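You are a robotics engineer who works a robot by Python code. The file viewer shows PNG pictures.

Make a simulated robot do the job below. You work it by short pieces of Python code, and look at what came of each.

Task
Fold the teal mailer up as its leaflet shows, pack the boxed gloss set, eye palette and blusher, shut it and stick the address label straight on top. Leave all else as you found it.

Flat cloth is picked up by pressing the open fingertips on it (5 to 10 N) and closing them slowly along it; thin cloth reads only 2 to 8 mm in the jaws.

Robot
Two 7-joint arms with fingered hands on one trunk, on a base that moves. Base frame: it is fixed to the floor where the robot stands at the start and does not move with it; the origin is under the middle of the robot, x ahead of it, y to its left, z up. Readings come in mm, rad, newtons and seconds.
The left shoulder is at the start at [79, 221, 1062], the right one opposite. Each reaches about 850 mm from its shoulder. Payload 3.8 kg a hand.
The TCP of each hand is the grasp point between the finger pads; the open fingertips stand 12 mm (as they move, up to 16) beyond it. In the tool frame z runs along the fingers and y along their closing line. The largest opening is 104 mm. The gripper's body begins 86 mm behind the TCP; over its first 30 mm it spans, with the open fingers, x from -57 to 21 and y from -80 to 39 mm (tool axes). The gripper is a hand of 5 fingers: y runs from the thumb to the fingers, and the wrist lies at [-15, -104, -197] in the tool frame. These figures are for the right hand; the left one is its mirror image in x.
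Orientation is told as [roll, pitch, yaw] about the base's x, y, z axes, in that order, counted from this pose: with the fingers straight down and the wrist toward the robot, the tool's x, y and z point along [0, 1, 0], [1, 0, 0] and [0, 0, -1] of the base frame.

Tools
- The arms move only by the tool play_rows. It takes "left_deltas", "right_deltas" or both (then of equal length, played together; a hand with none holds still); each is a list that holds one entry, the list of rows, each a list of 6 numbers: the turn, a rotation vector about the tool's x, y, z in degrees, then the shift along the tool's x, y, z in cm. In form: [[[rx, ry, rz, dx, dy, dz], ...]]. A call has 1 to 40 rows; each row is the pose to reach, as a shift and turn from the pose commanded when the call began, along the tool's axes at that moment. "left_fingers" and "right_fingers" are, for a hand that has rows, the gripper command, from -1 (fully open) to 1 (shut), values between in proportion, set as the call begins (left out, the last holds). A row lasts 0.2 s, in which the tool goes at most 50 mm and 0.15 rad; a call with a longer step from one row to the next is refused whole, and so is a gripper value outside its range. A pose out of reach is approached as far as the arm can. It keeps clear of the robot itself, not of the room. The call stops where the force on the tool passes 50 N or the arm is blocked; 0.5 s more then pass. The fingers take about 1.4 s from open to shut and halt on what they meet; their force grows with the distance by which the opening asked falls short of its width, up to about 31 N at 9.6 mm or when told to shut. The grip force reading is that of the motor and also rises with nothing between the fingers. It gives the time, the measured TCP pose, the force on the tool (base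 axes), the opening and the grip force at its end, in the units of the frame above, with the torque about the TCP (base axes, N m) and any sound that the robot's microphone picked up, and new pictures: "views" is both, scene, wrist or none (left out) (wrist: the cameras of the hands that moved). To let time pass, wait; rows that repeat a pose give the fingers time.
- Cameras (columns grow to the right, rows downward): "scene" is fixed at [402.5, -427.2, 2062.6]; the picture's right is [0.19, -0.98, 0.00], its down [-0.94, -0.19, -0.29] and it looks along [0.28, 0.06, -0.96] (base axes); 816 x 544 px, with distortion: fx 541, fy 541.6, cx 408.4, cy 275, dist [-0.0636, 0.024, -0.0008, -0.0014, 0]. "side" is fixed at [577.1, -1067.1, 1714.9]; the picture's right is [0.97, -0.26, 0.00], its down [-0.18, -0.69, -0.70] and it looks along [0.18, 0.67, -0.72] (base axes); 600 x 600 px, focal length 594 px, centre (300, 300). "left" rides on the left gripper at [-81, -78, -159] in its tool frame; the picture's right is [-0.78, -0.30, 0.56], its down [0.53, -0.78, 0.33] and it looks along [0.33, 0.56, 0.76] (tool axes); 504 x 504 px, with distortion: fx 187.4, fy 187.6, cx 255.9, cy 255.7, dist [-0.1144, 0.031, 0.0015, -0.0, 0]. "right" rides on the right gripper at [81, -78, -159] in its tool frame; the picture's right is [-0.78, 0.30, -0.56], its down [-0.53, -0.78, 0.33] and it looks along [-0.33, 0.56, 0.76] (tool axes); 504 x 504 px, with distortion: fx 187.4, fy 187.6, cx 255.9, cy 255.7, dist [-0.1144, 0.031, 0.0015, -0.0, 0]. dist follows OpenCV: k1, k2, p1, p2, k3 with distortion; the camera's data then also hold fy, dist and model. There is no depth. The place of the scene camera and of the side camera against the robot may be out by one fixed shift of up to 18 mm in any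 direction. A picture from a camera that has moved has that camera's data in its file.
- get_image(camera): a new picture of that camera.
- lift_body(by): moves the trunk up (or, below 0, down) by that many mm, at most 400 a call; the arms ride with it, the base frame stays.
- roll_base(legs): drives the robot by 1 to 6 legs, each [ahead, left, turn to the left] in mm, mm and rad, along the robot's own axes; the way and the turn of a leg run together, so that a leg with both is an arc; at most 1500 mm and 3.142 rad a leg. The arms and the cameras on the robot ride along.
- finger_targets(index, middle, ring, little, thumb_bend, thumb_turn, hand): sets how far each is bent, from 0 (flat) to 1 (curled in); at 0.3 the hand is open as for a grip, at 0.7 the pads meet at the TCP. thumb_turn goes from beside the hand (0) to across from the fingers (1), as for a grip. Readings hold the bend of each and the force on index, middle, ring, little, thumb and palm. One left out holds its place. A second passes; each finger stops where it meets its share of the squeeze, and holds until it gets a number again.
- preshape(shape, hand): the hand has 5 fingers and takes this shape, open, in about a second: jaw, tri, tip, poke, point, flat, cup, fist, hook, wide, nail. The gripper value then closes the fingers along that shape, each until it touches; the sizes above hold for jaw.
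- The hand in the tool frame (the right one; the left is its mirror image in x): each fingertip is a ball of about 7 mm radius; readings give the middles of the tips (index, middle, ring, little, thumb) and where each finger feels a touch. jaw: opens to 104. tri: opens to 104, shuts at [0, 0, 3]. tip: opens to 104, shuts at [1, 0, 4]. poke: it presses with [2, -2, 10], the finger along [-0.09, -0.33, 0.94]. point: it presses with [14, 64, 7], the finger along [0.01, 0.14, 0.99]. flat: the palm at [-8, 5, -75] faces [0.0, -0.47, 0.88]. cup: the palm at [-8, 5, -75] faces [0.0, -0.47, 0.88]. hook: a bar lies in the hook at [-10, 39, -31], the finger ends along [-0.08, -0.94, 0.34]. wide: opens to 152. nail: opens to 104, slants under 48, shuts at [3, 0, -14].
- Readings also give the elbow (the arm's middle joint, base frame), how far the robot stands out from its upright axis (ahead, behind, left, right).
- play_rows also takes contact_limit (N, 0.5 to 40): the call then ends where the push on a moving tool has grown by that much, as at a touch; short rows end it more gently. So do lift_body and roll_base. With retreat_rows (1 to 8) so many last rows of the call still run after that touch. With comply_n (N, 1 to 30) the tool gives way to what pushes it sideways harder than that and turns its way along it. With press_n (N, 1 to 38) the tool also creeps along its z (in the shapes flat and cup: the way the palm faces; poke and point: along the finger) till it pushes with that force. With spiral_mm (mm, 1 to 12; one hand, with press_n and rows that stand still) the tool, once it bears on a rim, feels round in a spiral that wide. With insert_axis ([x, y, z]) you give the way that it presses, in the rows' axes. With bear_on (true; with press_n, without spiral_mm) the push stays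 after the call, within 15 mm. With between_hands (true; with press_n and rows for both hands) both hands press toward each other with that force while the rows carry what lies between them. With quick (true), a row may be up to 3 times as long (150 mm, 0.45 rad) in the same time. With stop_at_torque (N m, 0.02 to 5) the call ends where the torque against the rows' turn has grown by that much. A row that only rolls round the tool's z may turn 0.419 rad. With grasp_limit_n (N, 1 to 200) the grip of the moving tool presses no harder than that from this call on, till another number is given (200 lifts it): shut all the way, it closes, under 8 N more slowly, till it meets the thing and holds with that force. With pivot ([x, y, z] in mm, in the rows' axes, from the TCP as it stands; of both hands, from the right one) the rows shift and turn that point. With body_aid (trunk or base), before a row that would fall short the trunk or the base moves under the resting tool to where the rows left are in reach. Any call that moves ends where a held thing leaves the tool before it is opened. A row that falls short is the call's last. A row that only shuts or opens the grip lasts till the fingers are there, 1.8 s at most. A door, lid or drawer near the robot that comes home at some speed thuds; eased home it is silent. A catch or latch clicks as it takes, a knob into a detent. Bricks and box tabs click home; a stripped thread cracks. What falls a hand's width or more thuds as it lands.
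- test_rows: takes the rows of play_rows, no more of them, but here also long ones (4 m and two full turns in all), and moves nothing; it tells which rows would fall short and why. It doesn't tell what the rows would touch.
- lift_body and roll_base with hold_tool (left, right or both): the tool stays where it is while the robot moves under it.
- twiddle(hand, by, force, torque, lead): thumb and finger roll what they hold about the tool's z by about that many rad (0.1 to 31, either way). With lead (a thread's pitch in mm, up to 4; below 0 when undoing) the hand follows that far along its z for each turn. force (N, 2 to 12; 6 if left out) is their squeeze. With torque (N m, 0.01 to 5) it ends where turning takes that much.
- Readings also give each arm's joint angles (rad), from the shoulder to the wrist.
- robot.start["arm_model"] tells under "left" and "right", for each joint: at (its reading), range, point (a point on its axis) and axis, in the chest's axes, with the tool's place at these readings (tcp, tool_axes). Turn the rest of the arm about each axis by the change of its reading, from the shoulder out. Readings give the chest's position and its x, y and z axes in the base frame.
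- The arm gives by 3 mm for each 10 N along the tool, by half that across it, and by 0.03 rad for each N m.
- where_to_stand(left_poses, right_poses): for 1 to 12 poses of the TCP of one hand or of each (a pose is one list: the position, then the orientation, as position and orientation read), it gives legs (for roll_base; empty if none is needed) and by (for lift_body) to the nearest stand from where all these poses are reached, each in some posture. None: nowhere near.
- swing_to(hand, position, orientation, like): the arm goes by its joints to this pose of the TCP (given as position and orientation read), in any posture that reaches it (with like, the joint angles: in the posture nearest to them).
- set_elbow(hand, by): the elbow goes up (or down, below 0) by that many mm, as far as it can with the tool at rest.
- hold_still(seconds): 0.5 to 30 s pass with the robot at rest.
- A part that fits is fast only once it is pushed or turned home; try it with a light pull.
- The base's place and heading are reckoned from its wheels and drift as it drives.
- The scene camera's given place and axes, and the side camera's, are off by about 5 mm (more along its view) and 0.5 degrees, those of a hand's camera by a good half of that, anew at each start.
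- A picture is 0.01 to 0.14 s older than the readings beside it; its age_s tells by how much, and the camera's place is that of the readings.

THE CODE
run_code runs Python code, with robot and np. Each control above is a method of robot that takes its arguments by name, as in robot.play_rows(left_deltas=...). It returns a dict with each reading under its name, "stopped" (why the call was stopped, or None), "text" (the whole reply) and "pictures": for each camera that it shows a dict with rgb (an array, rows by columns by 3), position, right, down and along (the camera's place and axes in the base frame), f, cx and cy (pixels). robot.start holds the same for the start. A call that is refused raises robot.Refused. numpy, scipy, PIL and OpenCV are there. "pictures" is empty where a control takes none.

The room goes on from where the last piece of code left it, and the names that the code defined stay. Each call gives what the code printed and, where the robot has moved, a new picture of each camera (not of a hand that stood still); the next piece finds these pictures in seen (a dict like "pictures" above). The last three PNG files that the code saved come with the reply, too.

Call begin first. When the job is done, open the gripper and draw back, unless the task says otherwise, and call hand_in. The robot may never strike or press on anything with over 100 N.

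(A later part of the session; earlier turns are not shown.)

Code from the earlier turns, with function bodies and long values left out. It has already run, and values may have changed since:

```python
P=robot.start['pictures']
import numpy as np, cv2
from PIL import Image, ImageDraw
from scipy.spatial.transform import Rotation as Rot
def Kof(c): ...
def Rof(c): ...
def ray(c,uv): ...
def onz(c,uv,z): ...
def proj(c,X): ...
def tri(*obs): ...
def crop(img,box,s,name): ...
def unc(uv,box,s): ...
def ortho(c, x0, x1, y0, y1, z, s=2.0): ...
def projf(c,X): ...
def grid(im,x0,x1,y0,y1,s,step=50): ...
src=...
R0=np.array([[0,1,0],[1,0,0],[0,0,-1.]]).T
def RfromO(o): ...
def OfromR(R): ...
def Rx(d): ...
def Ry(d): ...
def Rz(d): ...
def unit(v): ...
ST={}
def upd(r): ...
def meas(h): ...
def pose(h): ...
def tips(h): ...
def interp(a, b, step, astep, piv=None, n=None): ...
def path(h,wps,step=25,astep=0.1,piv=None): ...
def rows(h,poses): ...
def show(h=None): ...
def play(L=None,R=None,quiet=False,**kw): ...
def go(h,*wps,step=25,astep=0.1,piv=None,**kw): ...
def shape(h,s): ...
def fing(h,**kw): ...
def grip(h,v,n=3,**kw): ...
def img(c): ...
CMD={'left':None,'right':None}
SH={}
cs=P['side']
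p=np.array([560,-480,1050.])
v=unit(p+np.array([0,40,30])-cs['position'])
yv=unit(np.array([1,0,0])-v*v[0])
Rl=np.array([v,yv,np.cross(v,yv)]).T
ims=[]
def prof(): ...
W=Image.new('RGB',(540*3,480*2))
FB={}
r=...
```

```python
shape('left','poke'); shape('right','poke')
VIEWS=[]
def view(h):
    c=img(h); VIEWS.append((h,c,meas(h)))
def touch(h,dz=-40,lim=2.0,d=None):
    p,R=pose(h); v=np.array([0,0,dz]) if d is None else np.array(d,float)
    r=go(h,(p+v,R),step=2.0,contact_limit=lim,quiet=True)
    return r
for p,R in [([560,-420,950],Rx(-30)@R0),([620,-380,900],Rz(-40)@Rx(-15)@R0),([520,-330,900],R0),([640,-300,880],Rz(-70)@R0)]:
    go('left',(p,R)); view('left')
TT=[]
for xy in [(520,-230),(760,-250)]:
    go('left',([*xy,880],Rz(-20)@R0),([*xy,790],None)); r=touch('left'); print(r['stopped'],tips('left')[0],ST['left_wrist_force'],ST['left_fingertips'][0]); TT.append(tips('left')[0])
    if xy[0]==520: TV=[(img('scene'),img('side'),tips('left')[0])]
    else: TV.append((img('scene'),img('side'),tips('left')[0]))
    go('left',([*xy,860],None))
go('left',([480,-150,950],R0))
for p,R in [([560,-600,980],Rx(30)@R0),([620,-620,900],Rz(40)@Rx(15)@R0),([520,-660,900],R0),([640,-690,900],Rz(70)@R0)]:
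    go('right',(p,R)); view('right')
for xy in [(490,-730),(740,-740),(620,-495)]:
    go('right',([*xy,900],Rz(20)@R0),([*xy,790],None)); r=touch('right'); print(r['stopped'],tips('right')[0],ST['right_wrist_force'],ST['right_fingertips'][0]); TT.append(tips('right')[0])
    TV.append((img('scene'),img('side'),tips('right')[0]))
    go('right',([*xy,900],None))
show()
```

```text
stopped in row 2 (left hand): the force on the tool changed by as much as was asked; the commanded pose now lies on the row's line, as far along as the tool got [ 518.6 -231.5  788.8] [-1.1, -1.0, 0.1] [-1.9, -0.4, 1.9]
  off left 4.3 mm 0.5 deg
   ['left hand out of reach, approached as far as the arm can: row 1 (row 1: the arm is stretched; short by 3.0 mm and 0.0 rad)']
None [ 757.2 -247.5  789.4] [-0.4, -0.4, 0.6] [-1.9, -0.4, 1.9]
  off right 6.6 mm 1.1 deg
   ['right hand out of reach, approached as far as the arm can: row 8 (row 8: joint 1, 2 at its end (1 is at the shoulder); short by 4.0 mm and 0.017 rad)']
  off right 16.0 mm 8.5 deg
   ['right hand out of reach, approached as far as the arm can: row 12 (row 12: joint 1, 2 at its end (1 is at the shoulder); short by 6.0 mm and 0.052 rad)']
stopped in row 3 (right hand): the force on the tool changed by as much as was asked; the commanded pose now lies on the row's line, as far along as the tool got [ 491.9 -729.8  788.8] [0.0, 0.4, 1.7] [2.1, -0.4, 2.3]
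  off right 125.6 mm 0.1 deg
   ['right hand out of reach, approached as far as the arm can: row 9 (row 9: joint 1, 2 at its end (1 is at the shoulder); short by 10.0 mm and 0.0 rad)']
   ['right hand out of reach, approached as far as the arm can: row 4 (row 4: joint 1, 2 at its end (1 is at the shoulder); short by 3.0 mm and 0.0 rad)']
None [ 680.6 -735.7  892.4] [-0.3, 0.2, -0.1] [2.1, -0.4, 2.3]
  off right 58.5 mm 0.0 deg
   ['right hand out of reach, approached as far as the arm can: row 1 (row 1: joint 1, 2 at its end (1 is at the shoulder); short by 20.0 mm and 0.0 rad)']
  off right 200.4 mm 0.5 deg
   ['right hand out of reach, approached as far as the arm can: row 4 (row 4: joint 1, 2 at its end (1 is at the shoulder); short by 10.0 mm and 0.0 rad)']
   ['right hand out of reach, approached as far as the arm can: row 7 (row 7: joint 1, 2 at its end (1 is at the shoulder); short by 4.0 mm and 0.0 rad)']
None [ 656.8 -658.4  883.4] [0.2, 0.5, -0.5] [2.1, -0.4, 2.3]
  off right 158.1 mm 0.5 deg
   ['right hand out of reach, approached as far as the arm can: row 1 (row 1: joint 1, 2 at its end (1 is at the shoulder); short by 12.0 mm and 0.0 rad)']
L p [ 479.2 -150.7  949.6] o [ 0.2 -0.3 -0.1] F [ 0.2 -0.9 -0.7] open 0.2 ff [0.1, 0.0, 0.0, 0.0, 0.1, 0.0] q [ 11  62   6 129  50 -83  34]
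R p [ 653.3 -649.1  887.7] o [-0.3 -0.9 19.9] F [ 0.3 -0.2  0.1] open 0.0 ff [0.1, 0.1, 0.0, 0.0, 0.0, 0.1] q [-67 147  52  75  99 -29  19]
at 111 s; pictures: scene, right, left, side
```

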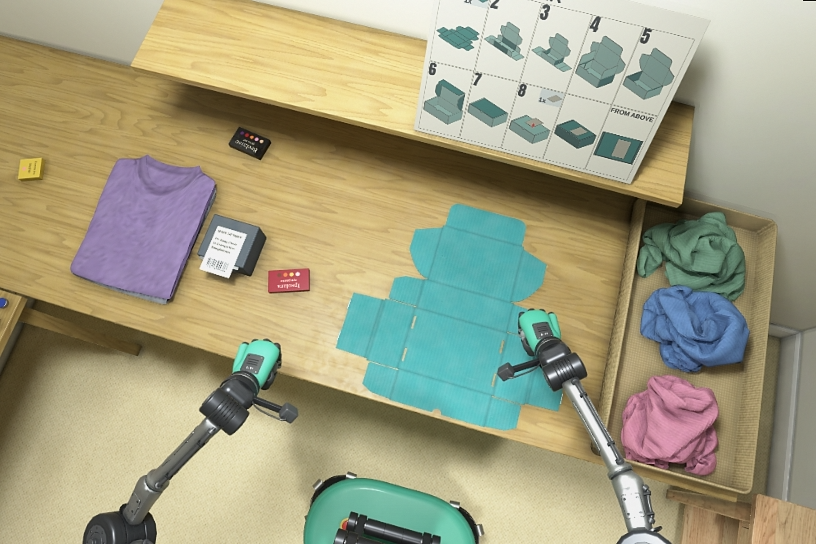

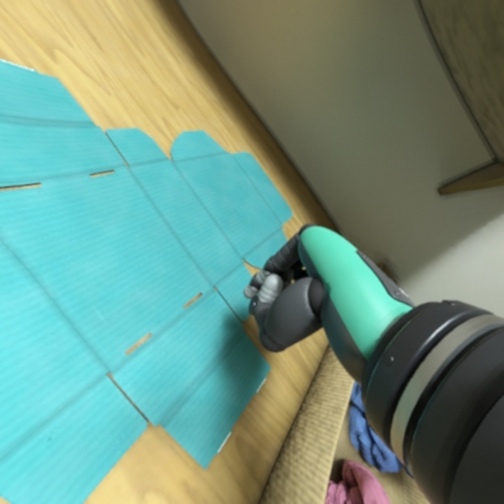

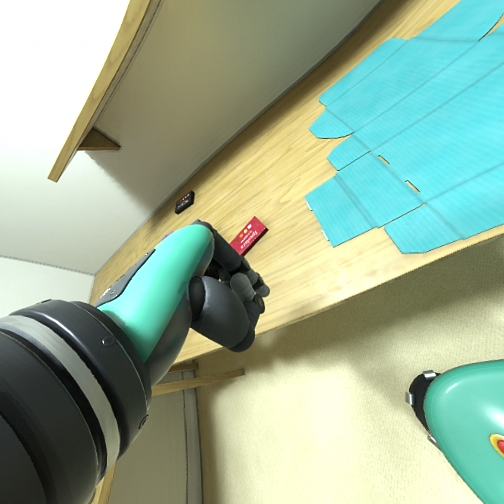

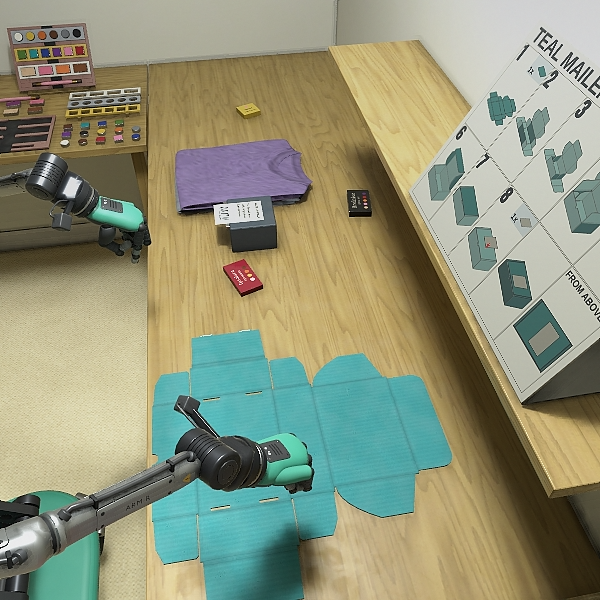

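```python
src = r'''
from scipy.optimize import least_squares
AM=robot.start['arm_model']
def rod(a,t):
    K=np.array([[0,-a[2],a[1]],[a[2],0,-a[0]],[-a[1],a[0],0]]); return np.eye(3)+np.sin(t)*K+(1-np.cos(t))*K@K
AMn={h:dict(at=np.array(m['at']),pt=np.array(m['point']),ax=np.array([unit(a) for a in m['axis']]),tcp=np.array(m['tcp']),R=np.array(m['tool_axes']).T,rng=np.array(m['range'])) for h,m in AM.items()}
def chest(): return np.array(ST['chest position'],float),np.array(ST['chest axes']).T
def fk(h,q,ch=None,full=False):
    m=AMn[h]; cp,cR=ch or chest(); R=cR.copy(); t=cp.copy(); pts=[];axs=[]
    for i in range(7):
        pts.append(R@m['pt'][i]+t); axs.append(R@m['ax'][i])
        Ri=rod(m['ax'][i],q[i]-m['at'][i]); t=t+R@(m['pt'][i]-Ri@m['pt'][i]); R=R@Ri
    p=R@m['tcp']+t; Rt=R@m['R']
    return (p,Rt,np.array(pts),np.array(axs)) if full else (p,Rt)
def ik(h,p,R,q0,ch=None,it=60,pull=0.15):
    m=AMn[h]; q=np.array(q0,float); lo,hi=m['rng'].T; mid=(lo+hi)/2; half=(hi-lo)/2
    for k in range(it):
        pp,RR,pts,axs=fk(h,q,ch,True)
        e=np.r_[(p-pp)/300,Rot.from_matrix(R@RR.T).as_rotvec()]
        J=np.vstack([np.cross(axs,pp-pts).T/300,axs.T])
        Ji=J.T@np.linalg.inv(J@J.T+1e-4*np.eye(6))
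        u=(q-mid)/half
        dq=Ji@e
        if k<it-8: dq=dq-(np.eye(7)-Ji@J)@(u**5/half)*pull*3
        n=np.abs(dq).max()
        if n>0.3: dq*=0.3/n
        q=np.clip(q+dq,lo,hi)
    pp,RR=fk(h,q,ch)
    return q,np.linalg.norm(p-pp)+300*np.linalg.norm(Rot.from_matrix(R@RR.T).as_rotvec()),np.degrees(np.minimum(q-lo,hi-q).min())
QN=np.radians([30,45,-10,100,45,-60,45])
def bestik(h,p,R,ch=None,n=6):
    rng=np.random.default_rng(0); out=[]
    for i in range(n):
        q0=QN+(rng.normal(size=7)*0.6 if i else 0)
        q,e,mg=ik(h,np.array(p,float),R,np.clip(q0,*AMn[h]['rng'].T),ch); out.append((e>3,e if e>3 else -mg,i,q,e,mg))
    out.sort(key=lambda o:o[:3]); return out[0][3:]
def swing(h,p,R,like=None):
    if like is None: like=ik(h,np.array(p,float),R,QN)[0]
    r=upd(robot.swing_to(hand=h,position=list(map(float,p)),orientation=list(map(float,OfromR(R))),like=list(map(float,like)))); CMD[h]=None
    if r['stopped']: print('swing stopped',r['stopped'])
    return r
class Off(Exception): pass
def mv(h,*wps,**kw):
    # free move: raises if stopped or off
    r=go(h,*wps,**kw)
    if r['stopped'] or 'out of reach' in r['text']:
        e=np.linalg.norm(meas(h)[0]-np.array(wps[-1][0]))
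        if r['stopped'] or e>5: show(h); raise Off(str(r['stopped'])+' %.1f'%e)
    return r
'''
open('lib3.py','w').write(src); exec(src)
for h in ['left','right']:
    p,R=fk(h,ST[h+'_joint angles']); print(p,meas(h)[0],np.degrees(OfromR(R)))
print(ST['chest position'],ST['chest axes'],ST['trunk travel left (down, up)'],ST['stands out'],ST['robot x, y, heading'])
cp,cR=chest()
for dx,dz in [(0,0),(100,0),(100,-80),(140,50)]:
    ch=(cp+np.array([dx,-0.065*dx,dz]),cR); print('dx,dz',dx,dz)
    for p,R in [([620,-495,770],R0),([620,-495,770],Rz(60)@R0),([620,-495,770],Rz(-30)@R0),([760,-600,770],Rz(30)@R0),([620,-760,770],Rz(90)@R0),([450,-500,770],R0),([600,-650,830],Rz(90)@Ry(-40)@R0),([800,-600,900],Rz(120)@R0)]:
        q,e,mg=ik('right',np.array(p,float),R,QN,ch); print('  ',p,np.degrees(OfromR(R)).round(),np.degrees(q).round(),round(e,1),round(mg))
```

```text
[ 478.4 -150.3  950.7] [ 479.2 -150.7  949.6] [ 0.3 -0.2 -0.1]
[ 652.9 -648.8  888.4] [ 653.3 -649.1  887.7] [-0.3 -0.9 19.9]
[10.0, -445.2, 1161.2] [[0.9892, -0.0642, -0.1317], [0.0647, 0.9979, -0.0002], [0.1315, -0.0083, 0.9913]] [-230.0, 226.0] [712.0, 326.0, 560.0, 440.0] [2.9, -441.8, -0.062]
dx,dz 0 0
   [620, -495, 770] [0. 0. 0.] [ 58.  13. -62.  71.  21. -65.  50.] 0.0 36
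   [620, -495, 770] [ 0.  0. 60.] [ 64.  13. -58.  52.  73. -56. -40.] 0.0 36
   [620, -495, 770] [  0.   0. -30.] [ 62.   4. -67.  61.  14. -81.  81.] 0.0 27
   [760, -600, 770] [ 0.  0. 30.] [ 77.  -5. -53.   3.  72. -43. -40.] 96.6 1
   [620, -760, 770] [ 0.  0. 90.] [  71.   22.  -40.   23.   79.  -90. -104.] 55.6 21
   [450, -500, 770] [0. 0. 0.] [ 32.  25. -56. 113.   5. -83.  56.] 0.0 31
   [600, -650, 830] [  0. -40.  90.] [  73.   15.  -25.    5.  101. -102. -113.] 40.9 3
   [800, -600, 900] [  0.   0. 120.] [  94.    1.  -46.    2.   72. -101. -110.] 267.8 0
dx,dz 100 0
   [620, -495, 770] [0. 0. 0.] [ 44.  21. -59.  97.  12. -77.  56.] 0.0 38
   [620, -495, 770] [ 0.  0. 60.] [ 50.  27. -57.  87.  61. -58. -21.] 0.0 50
   [620, -495, 770] [  0.   0. -30.] [ 44.  10. -58.  89.  -1. -95.  79.] 0.0 20
   [760, -600, 770] [ 0.  0. 30.] [ 60.  20. -52.  57.  55. -51. -10.] 0.0 43
   [620, -760, 770] [ 0.  0. 90.] [ 57.  42. -50.  60.  97. -82. -90.] 0.0 33
   [450, -500, 770] [0. 0. 0.] [  9.  23. -51. 128. -13. -87.  50.] 0.0 16
   [600, -650, 830] [  0. -40.  90.] [ 42.  32. -25.  60. 117. -90. -95.] 0.0 25
   [800, -600, 900] [  0.   0. 120.] [  88.    6.  -48.   19.   76. -105. -108.] 147.3 10
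dx,dz 100 -80
   [620, -495, 770] [0. 0. 0.] [ 59.  26. -66. 104.  25. -85.  62.] 0.0 30
   [620, -495, 770] [ 0.  0. 60.] [ 59.  31. -58.  94.  66. -64. -14.] 0.0 50
   [620, -495, 770] [  0.   0. -30.] [  61.   16.  -68.   96.   18. -104.   88.] 0.0 11
   [760, -600, 770] [ 0.  0. 30.] [ 65.  24. -52.  66.  57. -60.  -5.] 0.0 47
   [620, -760, 770] [ 0.  0. 90.] [ 64.  49. -54.  69. 104. -85. -82.] 0.0 30
   [450, -500, 770] [0. 0. 0.] [  32.   29.  -60.  137.    4. -103.   62.] 0.0 7
   [600, -650, 830] [  0. -40.  90.] [ 43.  37. -23.  71. 120. -89. -83.] 0.0 26
   [800, -600, 900] [  0.   0. 120.] [  94.    6.  -48.   19.   78. -111. -105.] 147.0 4
dx,dz 140 50
   [620, -495, 770] [0. 0. 0.] [ 33.  20. -57.  99.   2. -74.  55.] 0.0 41
   [620, -495, 770] [ 0.  0. 60.] [ 41.  28. -56.  91.  55. -54. -20.] 0.0 51
   [620, -495, 770] [  0.   0. -30.] [ 31.   8. -54.  91. -13. -91.  77.] 0.0 24
   [760, -600, 770] [ 0.  0. 30.] [ 51.  23. -51.  64.  50. -48.  -7.] 0.0 46
   [620, -760, 770] [ 0.  0. 90.] [ 45.  45. -45.  67.  95. -77. -91.] 0.0 38
   [450, -500, 770] [0. 0. 0.] [ -2.  23. -51. 126. -22. -78.  52.] 0.0 18
   [600, -650, 830] [  0. -40.  90.] [ 32.  33. -23.  64. 116. -88. -99.] 0.0 27
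   [800, -600, 900] [  0.   0. 120.] [  82.    6.  -50.   20.   78. -102. -111.] 104.7 13
at 111 s; pictures: none, as the robot has not moved
```

```python
mv('right',([600,-680,980],None))
swing('right',[520,-680,980],Rz(20)@R0); show()
r=upd(robot.roll_base(legs=[[130,0,0]])); CMD={'left':None,'right':None}
print(r['stopped'],ST['robot x, y, heading'],ST['chest position'])
def touch(h,dz=-40,lim=3.5,d=None,step=2.0,**kw):
    p,R=pose(h); v=np.array([0,0,dz]) if d is None else np.array(d,float)
    return go(h,(p+v,R),step=step,contact_limit=lim,quiet=True,**kw)
def still(t=0.6):
    r=upd(robot.hold_still(seconds=t)); return r
VIEWS=[];TT=[];TV=[]
for p,R in [([580,-420,950],Rx(-30)@R0),([640,-380,900],Rz(-40)@Rx(-15)@R0),([560,-330,900],R0),([660,-300,880],Rz(-70)@R0)]:
    mv('left',(p,R)); view('left')
for xy in [(520,-230),(760,-250)]:
    mv('left',([*xy,880],Rz(-20)@R0),([*xy,790],None)); r=touch('left',-55); still(); print(bool(r['stopped']),tips('left')[0],ST['left_wrist_force'],ST['left_fingertips'][0]); TT.append(tips('left')[0])
    TV.append((img('scene'),img('side'),tips('left')[0]))
    mv('left',([*xy,860],None))
mv('left',([560,-150,950],R0))
for p,R in [([580,-600,980],Rx(30)@R0),([640,-620,900],Rz(40)@Rx(15)@R0),([560,-660,900],R0),([640,-690,900],Rz(70)@R0)]:
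    mv('right',(p,R)); view('right')
for xy in [(490,-730),(740,-740),(620,-495)]:
    mv('right',([*xy,900],Rz(20)@R0),([*xy,790],None)); r=touch('right',-55); still(); print(bool(r['stopped']),tips('right')[0],ST['right_wrist_force'],ST['right_fingertips'][0]); TT.append(tips('right')[0])
    TV.append((img('scene'),img('side'),tips('right')[0]))
    mv('right',([*xy,900],None))
mv('right',([480,-740,980],None))
show()
```

```text
L p [ 479.6 -151.   949.8] o [ 0.2 -0.3 -0.1] F [-0.2 -0.5 -0.3] open 0.2 ff [0.0, 0.0, 0.0, 0.0, 0.0, 0.0] q [ 11  62   6 129  51 -84  35]
R p [ 520.5 -681.2  979.6] o [ 0.1  0.1 20.2] F [-0.7  0.3 -0.5] open 0.0 ff [0.1, 0.1, 0.1, 0.0, 0.1, 0.0] q [ 64  58 -46 112  66 -75  21]
None [133.1, -453.7, -0.063] [142.5, -454.1, 1157.9]
  off left 4.7 mm 0.7 deg
True [ 519.4 -231.4  787.9] [0.7, 0.2, -0.5] [-2.2, -0.9, 2.8]
True [ 759.5 -252.4  787.3] [0.2, 0.2, 0.0] [-1.7, -1.5, 3.2]
True [ 489.2 -730.1  789.1] [0.5, -0.3, 1.5] [2.1, -0.4, 2.3]
True [ 740.4 -739.6  788.6] [-1.3, -0.3, 3.4] [1.4, 0.8, 2.7]
True [ 620.  -493.2  790.4] [-1.4, -1.4, 4.8] [2.0, 0.7, 3.2]
L p [ 560.2 -149.   949.8] o [ 0.1 -0.1 -0.1] F [-0.3 -0.3 -0.7] open 0.2 ff [0.1, 0.0, 0.0, 0.0, 0.0, 0.0] q [-16  66  29 138  55 -79  37]
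R p [ 480.9 -739.4  981.1] o [ 0.1  0.2 19.8] F [ 0.1 -0.5 -1. ] open 0.0 ff [0.1, 0.1, 0.0, 0.0, 0.1, 0.0] q [ 47 110 -40 144  87 -44  23]
at 174 s; pictures: scene, right, left, side
```

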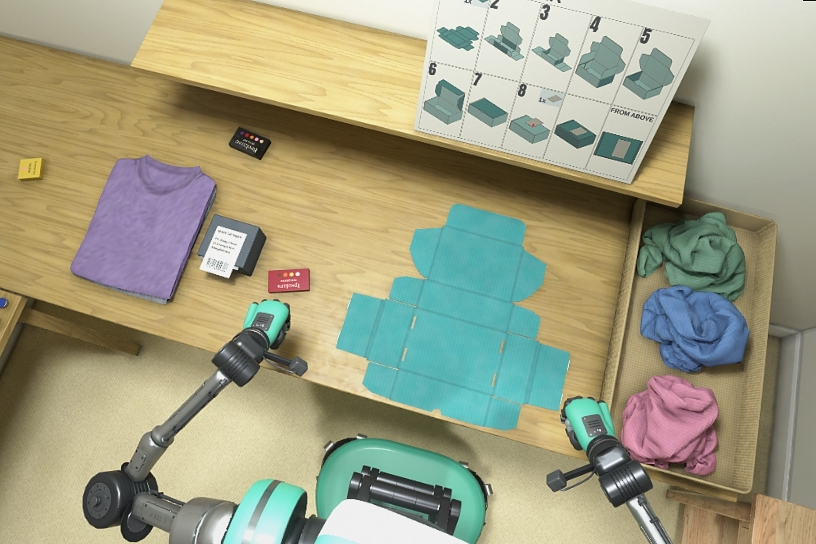

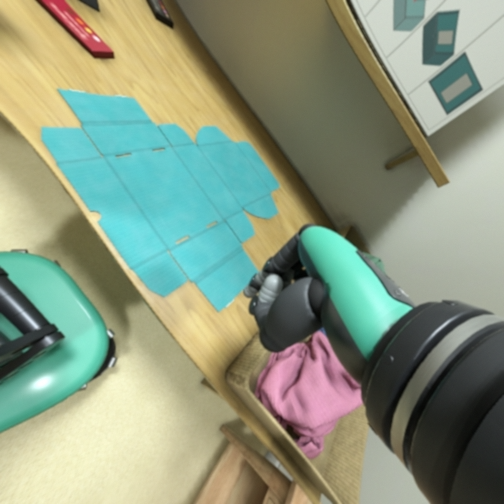

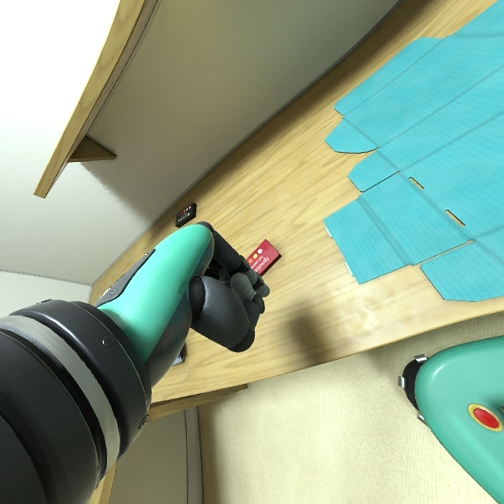

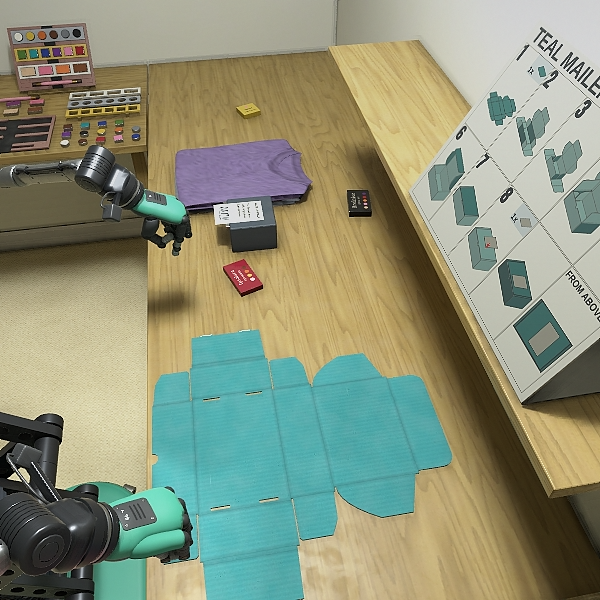

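```python
def orthoB(c,B,u0,u1,v0,v1,z,s=2.0):
    us=np.arange(u1,u0,-1/s); vs=np.arange(v1,v0,-1/s)
    U,V=np.meshgrid(us,vs,indexing='ij'); ca,sa=np.cos(B[2]),np.sin(B[2])
    Pw=np.stack([B[0]+ca*U.ravel()-sa*V.ravel(),B[1]+sa*U.ravel()+ca*V.ravel(),np.full(U.size,z)],1)
    uv=projf(c,Pw).reshape(len(us),len(vs),2).astype(np.float32)
    return cv2.remap(c['rgb'],uv[...,0],uv[...,1],cv2.INTER_CUBIC)
B0=(621.3,-493.9,np.radians(-4.8))
a=grid(ortho(VIEWS[0][1],440,1040,-800,-190,783,1),440,1040,-800,-190,1)
b=grid(ortho(VIEWS[4][1],440,1040,-800,-190,783,1),440,1040,-800,-190,1)
W=Image.new('RGB',(1220,600));W.paste(a,(0,0));W.paste(b,(610,0));W.save('o1.png')
sc=P['scene']
A=orthoB(sc,B0,-170,400,-300,300,759,2.4).astype(float)
grid(((A+A[:,::-1])/2).astype(np.uint8)[:,:760],-170,400,-300,300,2.4,25).save('o2.png')
```

```text
at 174 s; pictures: o1.png, o2.png
```

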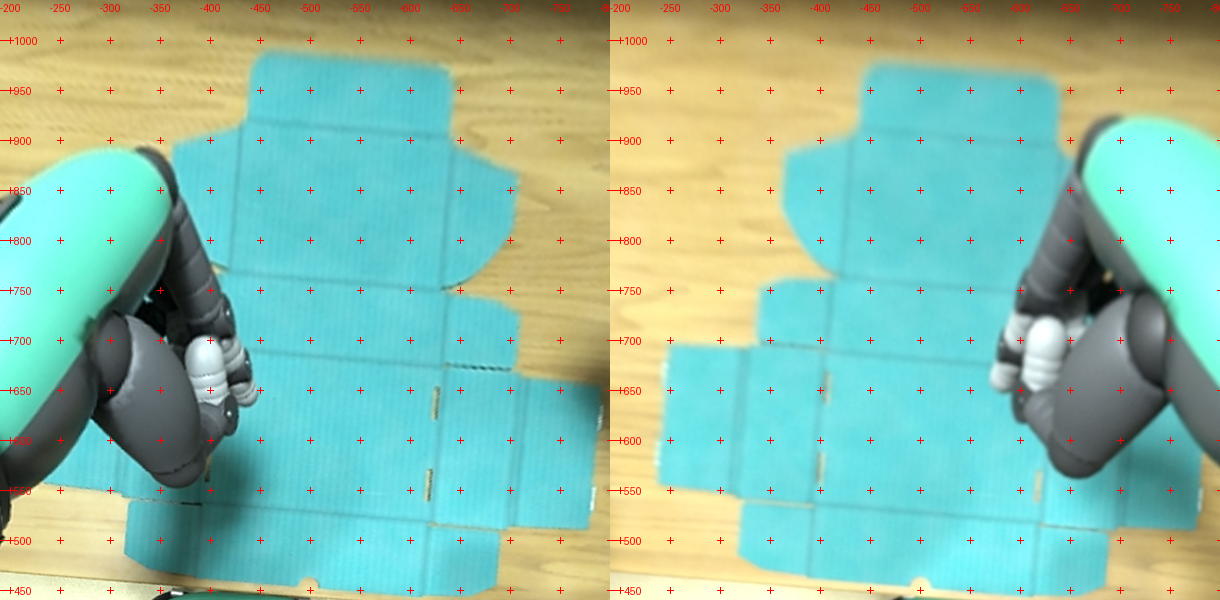

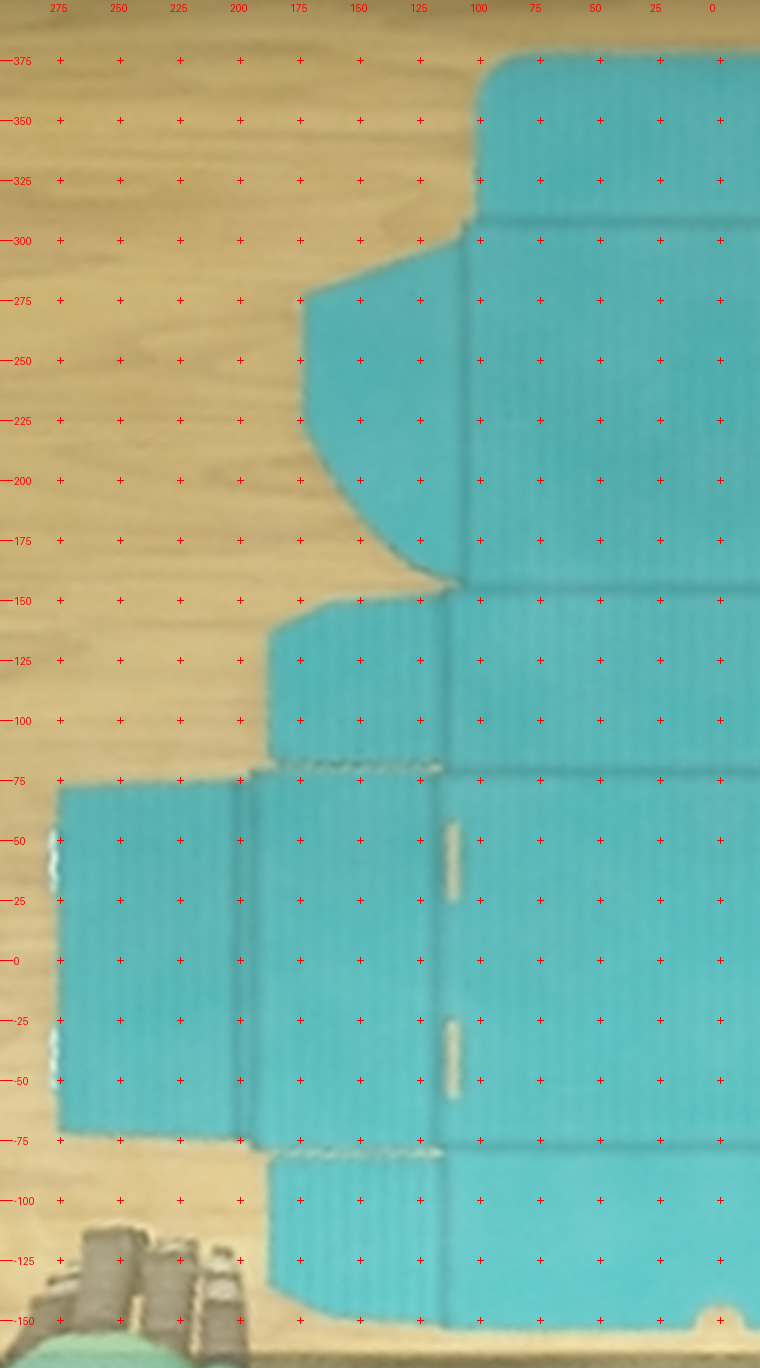

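```python
src=r'''
from scipy.ndimage import map_coordinates
def teal(rgb):
    f=rgb.astype(float); return (f[...,2]-f[...,0])/(f.sum(2)+30)
CAL={k:np.zeros(6) for k in ['scene','side','left','right']}
def corr(c,name,x=None):
    x=CAL[name] if x is None else x
    R=Rof(c); d=dict(c)
    d['position']=np.array(c['position'])+R.T@x[:3]
    R2=Rot.from_rotvec(x[3:]).as_matrix()@R
    d['right'],d['down'],d['along']=R2; return d
def cam(name): return corr(img(name),name)
'''
open('lib4.py','w').write(src); exec(src)
half=[((-154,15),(-154,112)),((-152,118),(-149,160)),((-133,188),(-88,188)),((-75,205),(-72,272)),((-68,276),(-60,276)),((-20,276),(20,276)),((60,276),(68,276)),((72,272),(75,205)),((88,188),(133,188)),((149,160),(151,135)),((226,174),(274,174)),((280,168),(299,112)),((313,102),(355,102)),((379,80),(379,0))]
S=[];Nn=[]
for a,b in half:
    a=np.array(a,float);b=np.array(b,float);n=max(2,int(np.linalg.norm(b-a)/6)); t=unit(b-a); nn=np.array([-t[1],t[0]])
    for s in np.linspace(0,1,n):
        for m in (1,-1): S.append((a+(b-a)*s)*[1,m]); Nn.append(nn*[1,m])
S=np.array(S);Nn=np.array(Nn)
def toW(B,S,z=782.0):
    ca,sa=np.cos(B[2]),np.sin(B[2]); k=B[3] if len(B)>3 else 1
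    return np.stack([B[0]+k*(ca*S[:,0]-sa*S[:,1]),B[1]+k*(sa*S[:,0]+ca*S[:,1]),np.full(len(S),z)],1)
obs=[(h,c) for h,c,m in VIEWS]+[('scene',img('scene')),('side',img('side'))]
names=['scene','side','left','right']
x=np.zeros(28); x[:4]=[604,-513,np.radians(-4.8),1]
for i,k in enumerate(names[:2]): x[4+6*i:7+6*i]=Rof(P[k])@np.array([-17,-19,22.])
x00=x.copy()
def getc(x,k,c): i=names.index(k); return corr(c,k,x[4+6*i:10+6*i])
for itn,rng_ in enumerate([7,5,3,3]):
    M=[]
    for k,c in obs:
        cc=getc(x,k,c); T=teal(c['rgb']); 
        u=projf(cc,toW(x[:4],S)); u2=projf(cc,toW(x[:4],S+Nn)); tt=projf(cc,toW(x[:4],S+Nn[:,::-1]*[1,-1]))-u
        n=np.stack([-tt[:,1],tt[:,0]],1); n/=np.linalg.norm(n,axis=1)[:,None]+1e-9; n*=np.sign(((u2-u)*n).sum(1))[:,None]
        ts=np.arange(-rng_,rng_+.01,.25); q=u[:,None]+n[:,None]*ts[None,:,None]
        v=map_coordinates(T,[q[...,1],q[...,0]],order=1,cval=0)
        idx=[];off=[]
        for j in range(len(S)):
            if v[j,0]>0.13 and v[j,-1]<-0.07 and (q[j]>2).all() and (q[j,:,0]<T.shape[1]-3).all() and (q[j,:,1]<T.shape[0]-3).all():
                th=(v[j,0]+v[j,-1])/2; i0=np.argmax(v[j]<th); idx.append(j); off.append(ts[i0-1]+.25*(v[j,i0-1]-th)/(v[j,i0-1]-v[j,i0]))
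        idx=np.array(idx,int); M.append((k,c,idx,u[idx]+n[idx]*np.array(off)[:,None],n[idx]))
    def res(x):
        o=[((projf(getc(x,k,c),toW(x[:4],S[idx]))-uu)*n).sum(1) for k,c,idx,uu,n in M]
        pr=[]
        for i in range(4):
            d=x[4+6*i:10+6*i]-x00[4+6*i:10+6*i]
            pr+=list(d[:3]/(10 if i<2 else 3)*2)+list(d[3:]/(0.009 if i<2 else 0.005)*2)
        return np.r_[np.concatenate(o),pr]
    so=least_squares(res,x,loss='soft_l1',x_scale=np.r_[1,1,.01,.01,np.tile([1,1,1,.003,.003,.003],4)]); x=so.x
    print([len(m[2]) for m in M],np.sqrt(np.mean(so.fun[:-24]**2)),x[:2],np.degrees(x[2]),x[3])
for i,k in enumerate(names): CAL[k]=x[4+6*i:10+6*i].copy(); print(k,CAL[k][:3],np.degrees(CAL[k][3:]).round(2))
B0=x[:4].copy()
W=Image.new('RGB',(1200,480))
for i,(a,b,t) in enumerate(TV):
    for j,(k,c) in enumerate((('scene',a),('side',b))):
        u=projf(corr(c,k),t)[0]; x0,y0=int(u[0])-30,int(u[1])-30
        im=Image.fromarray(c['rgb']).crop((x0,y0,x0+60,y0+60)).resize((240,240),Image.LANCZOS); d=ImageDraw.Draw(im); e=(u-[x0,y0]+.5)*4
        d.ellipse([e[0]-14,e[1]-14,e[0]+14,e[1]+14],outline='red'); W.paste(im,(i*240,j*240))
W.save('o1.png')
```

```text
[156, 178, 139, 172, 152, 141, 145, 128, 217, 174] 0.5933312376956176 [ 605.8 -509.7] -5.109765154177455 0.989886669108633
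[179, 180, 142, 169, 174, 179, 147, 164, 218, 185] 0.4482989791332869 [ 605.5 -509.7] -5.145679931907165 0.9910493328153849
[180, 177, 142, 167, 176, 177, 147, 160, 219, 185] 0.3794574872396353 [ 605.5 -509.8] -5.14286312394305 0.9913730996173443
[180, 177, 142, 167, 176, 177, 147, 160, 219, 185] 0.3794511238436309 [ 605.5 -509.8] -5.142730489642771 0.9914147602649103
scene [ 14.6  13.6 -18.6] [-0.1  0.  -0.3]
side [ -8.6  -2.4 -22.6] [-0.1 -0.2  0. ]
left [-1.5 -0.3  2.2] [ 0.1 -0.1  0. ]
right [-0.1 -2.8 -2.6] [ 0.1 -0.2 -0.5]
at 174 s; pictures: o1.png
```

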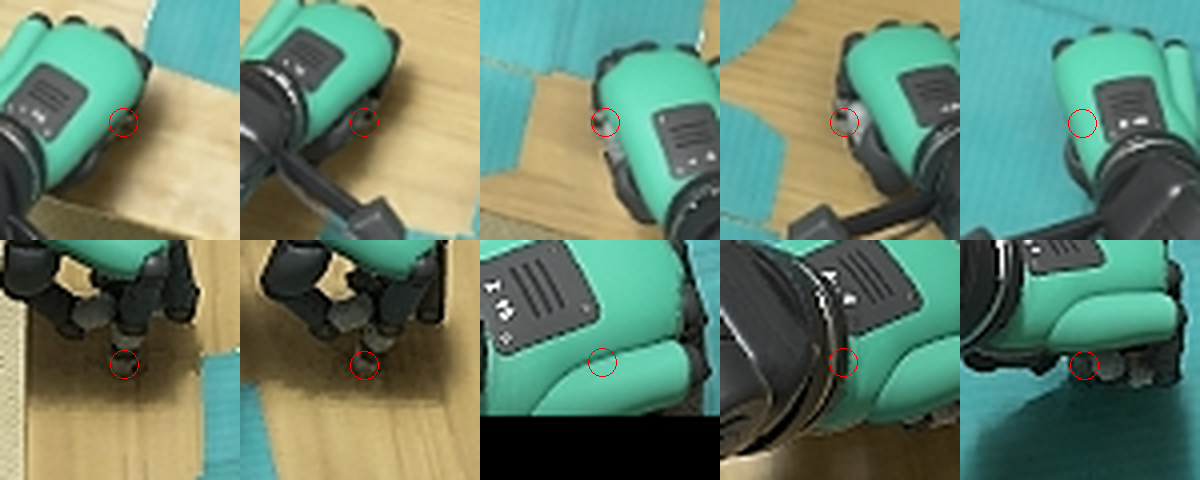

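```python
src=r'''
ZT=780.3; ZB=781.4   # table top, mid plane of base
HD=77.8; HW=117.0; EW=113.5; HH=75.0; LD=152.0; LW=105.0
def hingeT(pt,ax,deg):
    R=rod(unit(ax),np.radians(deg)); T=np.eye(4); T[:3,:3]=R; T[:3,3]=np.array(pt)-R@np.array(pt); return T
# name:(parent, hinge point(u,v), outward dir(u,v), polygon)
PAN={'base':(None,None,None,[(-HD,HW),(HD,HW),(HD,-HW),(-HD,-HW)]),
'front':('base',(-HD,0),(-1,0),[(-HD,EW),(-HD-HH,EW),(-HD-HH,-EW),(-HD,-EW)]),
'back':('base',(HD,0),(1,0),[(HD,EW),(HD+HH,EW),(HD+HH,-EW),(HD,-EW)]),
'lid':('back',(HD+HH,0),(1,0),[(HD+HH,LW),(305,LW),(305,-LW),(HD+HH,-LW)]),
'tuck':('lid',(305,0),(1,0),[(305,101),(358,101),(370,96),(376,84),(376,-84),(370,-96),(358,-101),(305,-101)])}
for s,m in (('L',1),('R',-1)):
    f=lambda L:[(a,b*m) for a,b in L]
    PAN['fe'+s]=('front',(0,EW*m),(0,m),f([(-81.5,EW),(-81.5,186.5),(-135,186.5),(-147.5,162),(-151,EW)]))
    PAN['be'+s]=('back',(0,EW*m),(0,m),f([(81.5,EW),(81.5,186.5),(135,186.5),(147.5,162),(151,EW)]))
    PAN['out'+s]=('base',(0,HW*m),(0,m),f([(-HD,HW),(-HD,192.4),(HD,192.4),(HD,HW)]))
    PAN['sp'+s]=('out'+s,(0,192.4*m),(0,m),f([(-74.5,192.4),(-74.5,199.8),(74.5,199.8),(74.5,192.4)]))
    PAN['in'+s]=('sp'+s,(0,199.8*m),(0,m),f([(-74.5,199.8),(-71.3,273.6),(71.3,273.6),(74.5,199.8)]))
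    PAN['wing'+s]=('lid',(0,LW*m),(0,m),f([(155,LW),(162,124),(176,142),(196,158),(220,172.5),(275.5,172.5),(298,LW)]))
BX=dict(x=605.5,y=-509.8,a=-5.14); BX.update({k:0.0 for k in PAN if k!='base'})
def baseT(b):
    T=np.eye(4); T[:3,:3]=Rz(b['a']); T[:3,3]=[b['x'],b['y'],ZB]; return T
def panT(b=None):
    b=b or BX; T={'base':baseT(b)}
    for k,(par,pt,d,poly) in PAN.items():
        if par: T[k]=T[par]@hingeT([*pt,0],[d[1],-d[0],0],b[k])
    return T
def polys(b=None):
    T=panT(b); return {k:np.array([[*p,0,1] for p in PAN[k][3]])@T[k].T[:,:3] for k in PAN}
def bw(u,v,w=0,b=None):  # box coords -> world; w above the base mid plane
    return (baseT(b or BX)@np.array([u,v,w,1.]))[:3]
def wb(p,b=None): return (np.c_[np.atleast_2d(p),np.ones(len(np.atleast_2d(p)))]@np.linalg.inv(baseT(b or BX)).T)[:,:3].squeeze()
def pw(k,u,v,n=0,b=None): return (panT(b)[k]@np.array([u,v,n,1.]))[:3]
def RB(yaw=0,pitch=0,roll=0,b=None): return Rz((b or BX)['a']+yaw)@Ry(pitch)@Rx(roll)@R0
def overlay(c,b=None,box=None,s=2,extra=None,lines=True,keys=None):
    PP=polys(b)
    if box is None:
        u=projf(c,np.vstack(list(PP.values()))); H,Wd=c['rgb'].shape[:2]; u=np.clip(u,0,[Wd,H])
        box=(max(0,int(u[:,0].min())-20),max(0,int(u[:,1].min())-20),min(Wd,int(u[:,0].max())+20),min(H,int(u[:,1].max())+20))
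    im=Image.fromarray(c['rgb']).crop(box); im=im.resize((int(im.width*s),int(im.height*s)),Image.LANCZOS); d=ImageDraw.Draw(im)
    if lines:
      for k,Q in PP.items():
        if keys and k not in keys: continue
        Q=np.vstack([Q,Q[:1]]); Q=np.vstack([np.linspace(Q[i],Q[i+1],6) for i in range(len(Q)-1)])
        u=projf(c,Q)
        if (u<-5000).any(): continue
        u=(u-box[:2]+.5)*s; d.line([tuple(a) for a in u],fill=(255,40,40),width=1)
    if extra is not None:
        for e in (projf(c,extra)-box[:2]+.5)*s: d.ellipse([e[0]-3,e[1]-3,e[0]+3,e[1]+3],outline='yellow')
    return im
def sheet(ims,name='o.png'):
    W=Image.new('RGB',(sum(i.width for i in ims),max(i.height for i in ims))); x=0
    for i in ims: W.paste(i,(x,0)); x+=i.width
    W.save(name)
CAMS={}
def look(*names):
    for n in names or ('scene','side'): CAMS[n]=cam(n)
def ov(names=('scene','side'),s=2,b=None,name='o.png',**kw):
    sheet([overlay(CAMS[n],b,s=s*(1.2 if n=='scene' else 1 if n=='side' else 0.7),**kw) for n in names],name)
# rough hand model (right hand, tool frame)
MCP=np.array([[11,33,-80],[-9,38,-77],[-29,33,-80],[-48,25,-85.]]); FL=[(44,44),(47,46),(46,44),(38,38)]
def handspheres(h,ft=None):
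    ft=np.array(ST[h+'_fingertips'] if ft is None else ft,float).copy()
    if h=='left': ft[:,0]*=-1
    o=[];lab=[]
    def cap(a,b,r,l,n=5):
        for t in np.linspace(0,1,n): o.append([*(np.array(a)*(1-t)+np.array(b)*t),r]); lab.append(l)
    cap((-15,-104,-197),(-15,-62,-146),38,'wrist',4); cap((-15,-104,-197),(-15,-104,-197),52,'wrist',1)
    for x in (-42,-26,-10,8): cap((x,-42,-116),(x,30,-80),14,'palm',6)
    cap((81,-78,-165),(20,-85,-175),10,'cam'); cap((85,-84,-167),(85,-84,-167),24,'cam',1)
    for i in range(4):
        a=MCP[i];t=ft[i];l1,l2=FL[i]; D=np.linalg.norm(t-a); e=(t-a)/D
        if D<60: l2=36
        x=np.clip((l1*l1-l2*l2+D*D)/(2*D),-l1,l1); hgt=np.sqrt(max(l1*l1-x*x,0)); n=unit(np.cross(e,[1,0,0]))
        j=a+e*x+n*hgt*0.85; cap(a,j,9,'f%d'%i); cap(j,t,8,'f%d'%i); o[-1][3]=7.5; lab[-1]='t%d'%i
    a=np.array([8,-22,-92.]);t=ft[4];D=np.linalg.norm(t-a);e=(t-a)/D; l1,l2=52,(54 if D>90 else 45)
    x=np.clip((l1*l1-l2*l2+D*D)/(2*D),-l1,l1); hgt=np.sqrt(max(l1*l1-x*x,0)); n=np.array([0.2,-1,0.2]); n=unit(n-e*(n@e))
    j=a+e*x+n*hgt*0.85; cap(a,j,13,'th'); cap(j,t,9,'th'); o[-1][3]=7.5; lab[-1]='t4'
    o=np.array(o)
    if h=='left': o[:,0]*=-1
    return o,np.array(lab)
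def handW(h,ps=None,ft=None):
    p,R=ps or meas(h); o,lab=handspheres(h,ft); return p+o[:,:3]@R.T,o[:,3],lab
def pdist(X,k,T):
    Xl=(X-T[k][:3,3])@T[k][:3,:3]; poly=np.array(PAN[k][3],np.float32)
    d=np.array([cv2.pointPolygonTest(poly,(float(a),float(b)),True) for a,b in Xl[:,:2]])
    return np.hypot(np.minimum(d,0),Xl[:,2])-1.1
def clear(h,ps=None,b=None,ft=None,thr=6):
    X,r,lab=handW(h,ps,ft); T=panT(b); out={}
    for k in list(PAN)+['table']:
        d=(pdist(X,k,T) if k!='table' else np.where(X[:,0]>TE(X[:,1]),X[:,2]-ZT,99))-r
        for l in set(lab[d<thr]): out[k+':'+l]=int(round(d[lab==l].min()))
    return out
def TE(y): return 440.5+(y+510)*0.07
def hh(pl=None,pr=None,ftl=None,ftr=None):
    A,ra,la=handW('left',pl,ftl);B,rb,lb=handW('right',pr,ftr)
    D=np.linalg.norm(A[:,None]-B[None],axis=2)-ra[:,None]-rb[None]; i,j=np.unravel_index(D.argmin(),D.shape); return round(D[i,j]),str(la[i]),str(lb[j])
def at(pt_tool,W,R): return (np.array(W,float)-R@np.array(pt_tool,float),R)
'''
open('lib5.py','w').write(src); exec(src)
look()
for uv in [(100,285),(300,375),(400,410),(560,452)]: pass
print([onz(CAMS['side'],(147.5,r),ZT).round(1) for r in (100,300,450,590)])
ex=np.vstack([handW('left')[0],handW('right')[0],[[TE(y),y,ZT] for y in range(-800,0,50)]])
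sheet([overlay(CAMS['scene'],box=(200,190,680,500),s=1.8,extra=ex),overlay(CAMS['side'],box=(60,150,480,600),s=1.3,extra=ex)])
```

```text
[array([561.2, 848.9, 780.3]), array([480.1, -94. , 780.3]), array([ 447.4, -475. ,  780.3]), array([ 426.7, -715.9,  780.3])]
at 174 s; pictures: o.png
```

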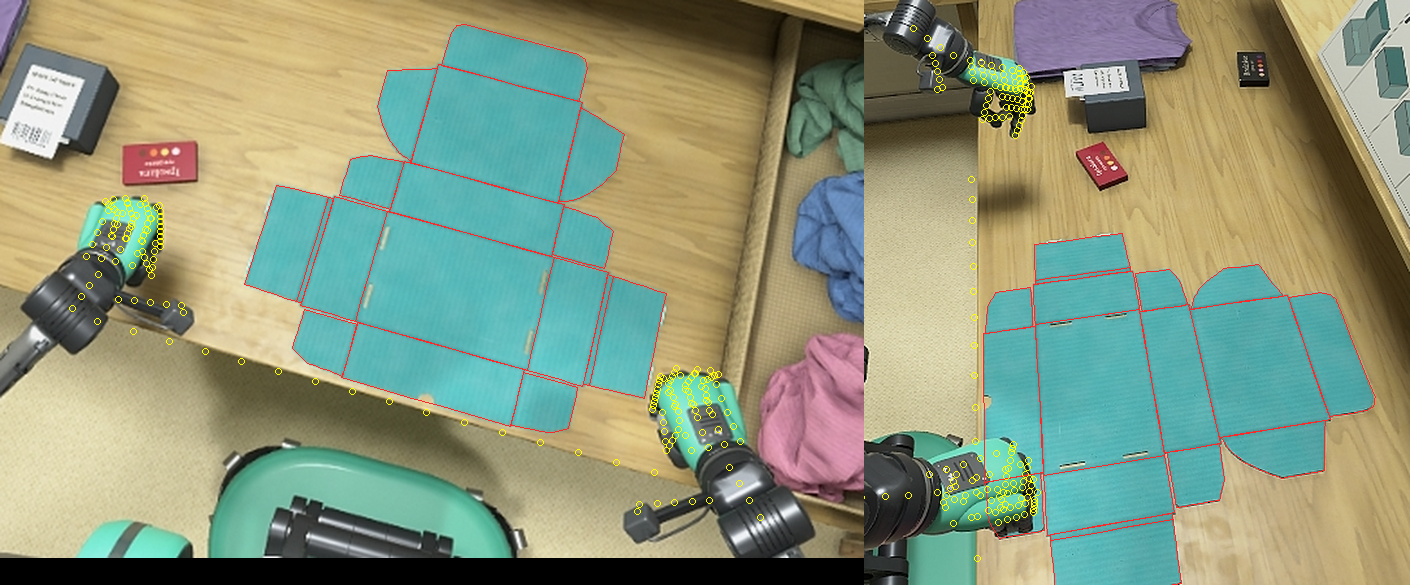

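```python
def TE(y): return 444.4+(y+510)*0.0858
shape('left','jaw')
Rh=RB(-80)
print(ik('left',bw(20,0,10),Rh,ST['left_joint angles']))
mv('left',(bw(15,0,120),Rh),(bw(15,0,25),Rh))
r=touch('left',-20,lim=7); still(); show('left'); print(tips('left'))
p,R=pose('left')
d=bw(-48,40)-bw(0,0)
r=go('left',(p+d,R),step=6,press_n=8); still(); show('left')
look(); b=dict(BX); b['x']+=d[0]; b['y']+=d[1]; ov(b=b)
```

```text
(array([ 1. ,  0.4, -1.1,  1.5,  1.3, -1.1, -0.6]), np.float64(7.956754712009296e-13), np.float64(46.264198364386765))
L p [ 619.7 -511.8  795.1] o [ -0.1  -0.2 -85.2] F [ 1.4 -0.5  2.6] open 98.0 ff [0.0, 2.8, 0.1, 0.0, 0.0, 0.0] q [ 48  20 -50  86  65 -70 -38]
[[ 618.1 -569.6  793.1]
 [ 636.8 -570.4  790.4]
 [ 650.2 -569.   795.7]
 [ 667.4 -564.1  814.3]
 [ 614.3 -452.3  792.6]]
L p [ 576.1 -469.5  793. ] o [  0.2  -1.3 -85.2] F [ 3.  -3.3  7.9] open 97.6 ff [0.1, 8.1, 0.1, 0.0, 0.4, 0.1] q [ 40  30 -48 101  66 -69 -36]
at 189 s; pictures: scene, left, side, o.png
```

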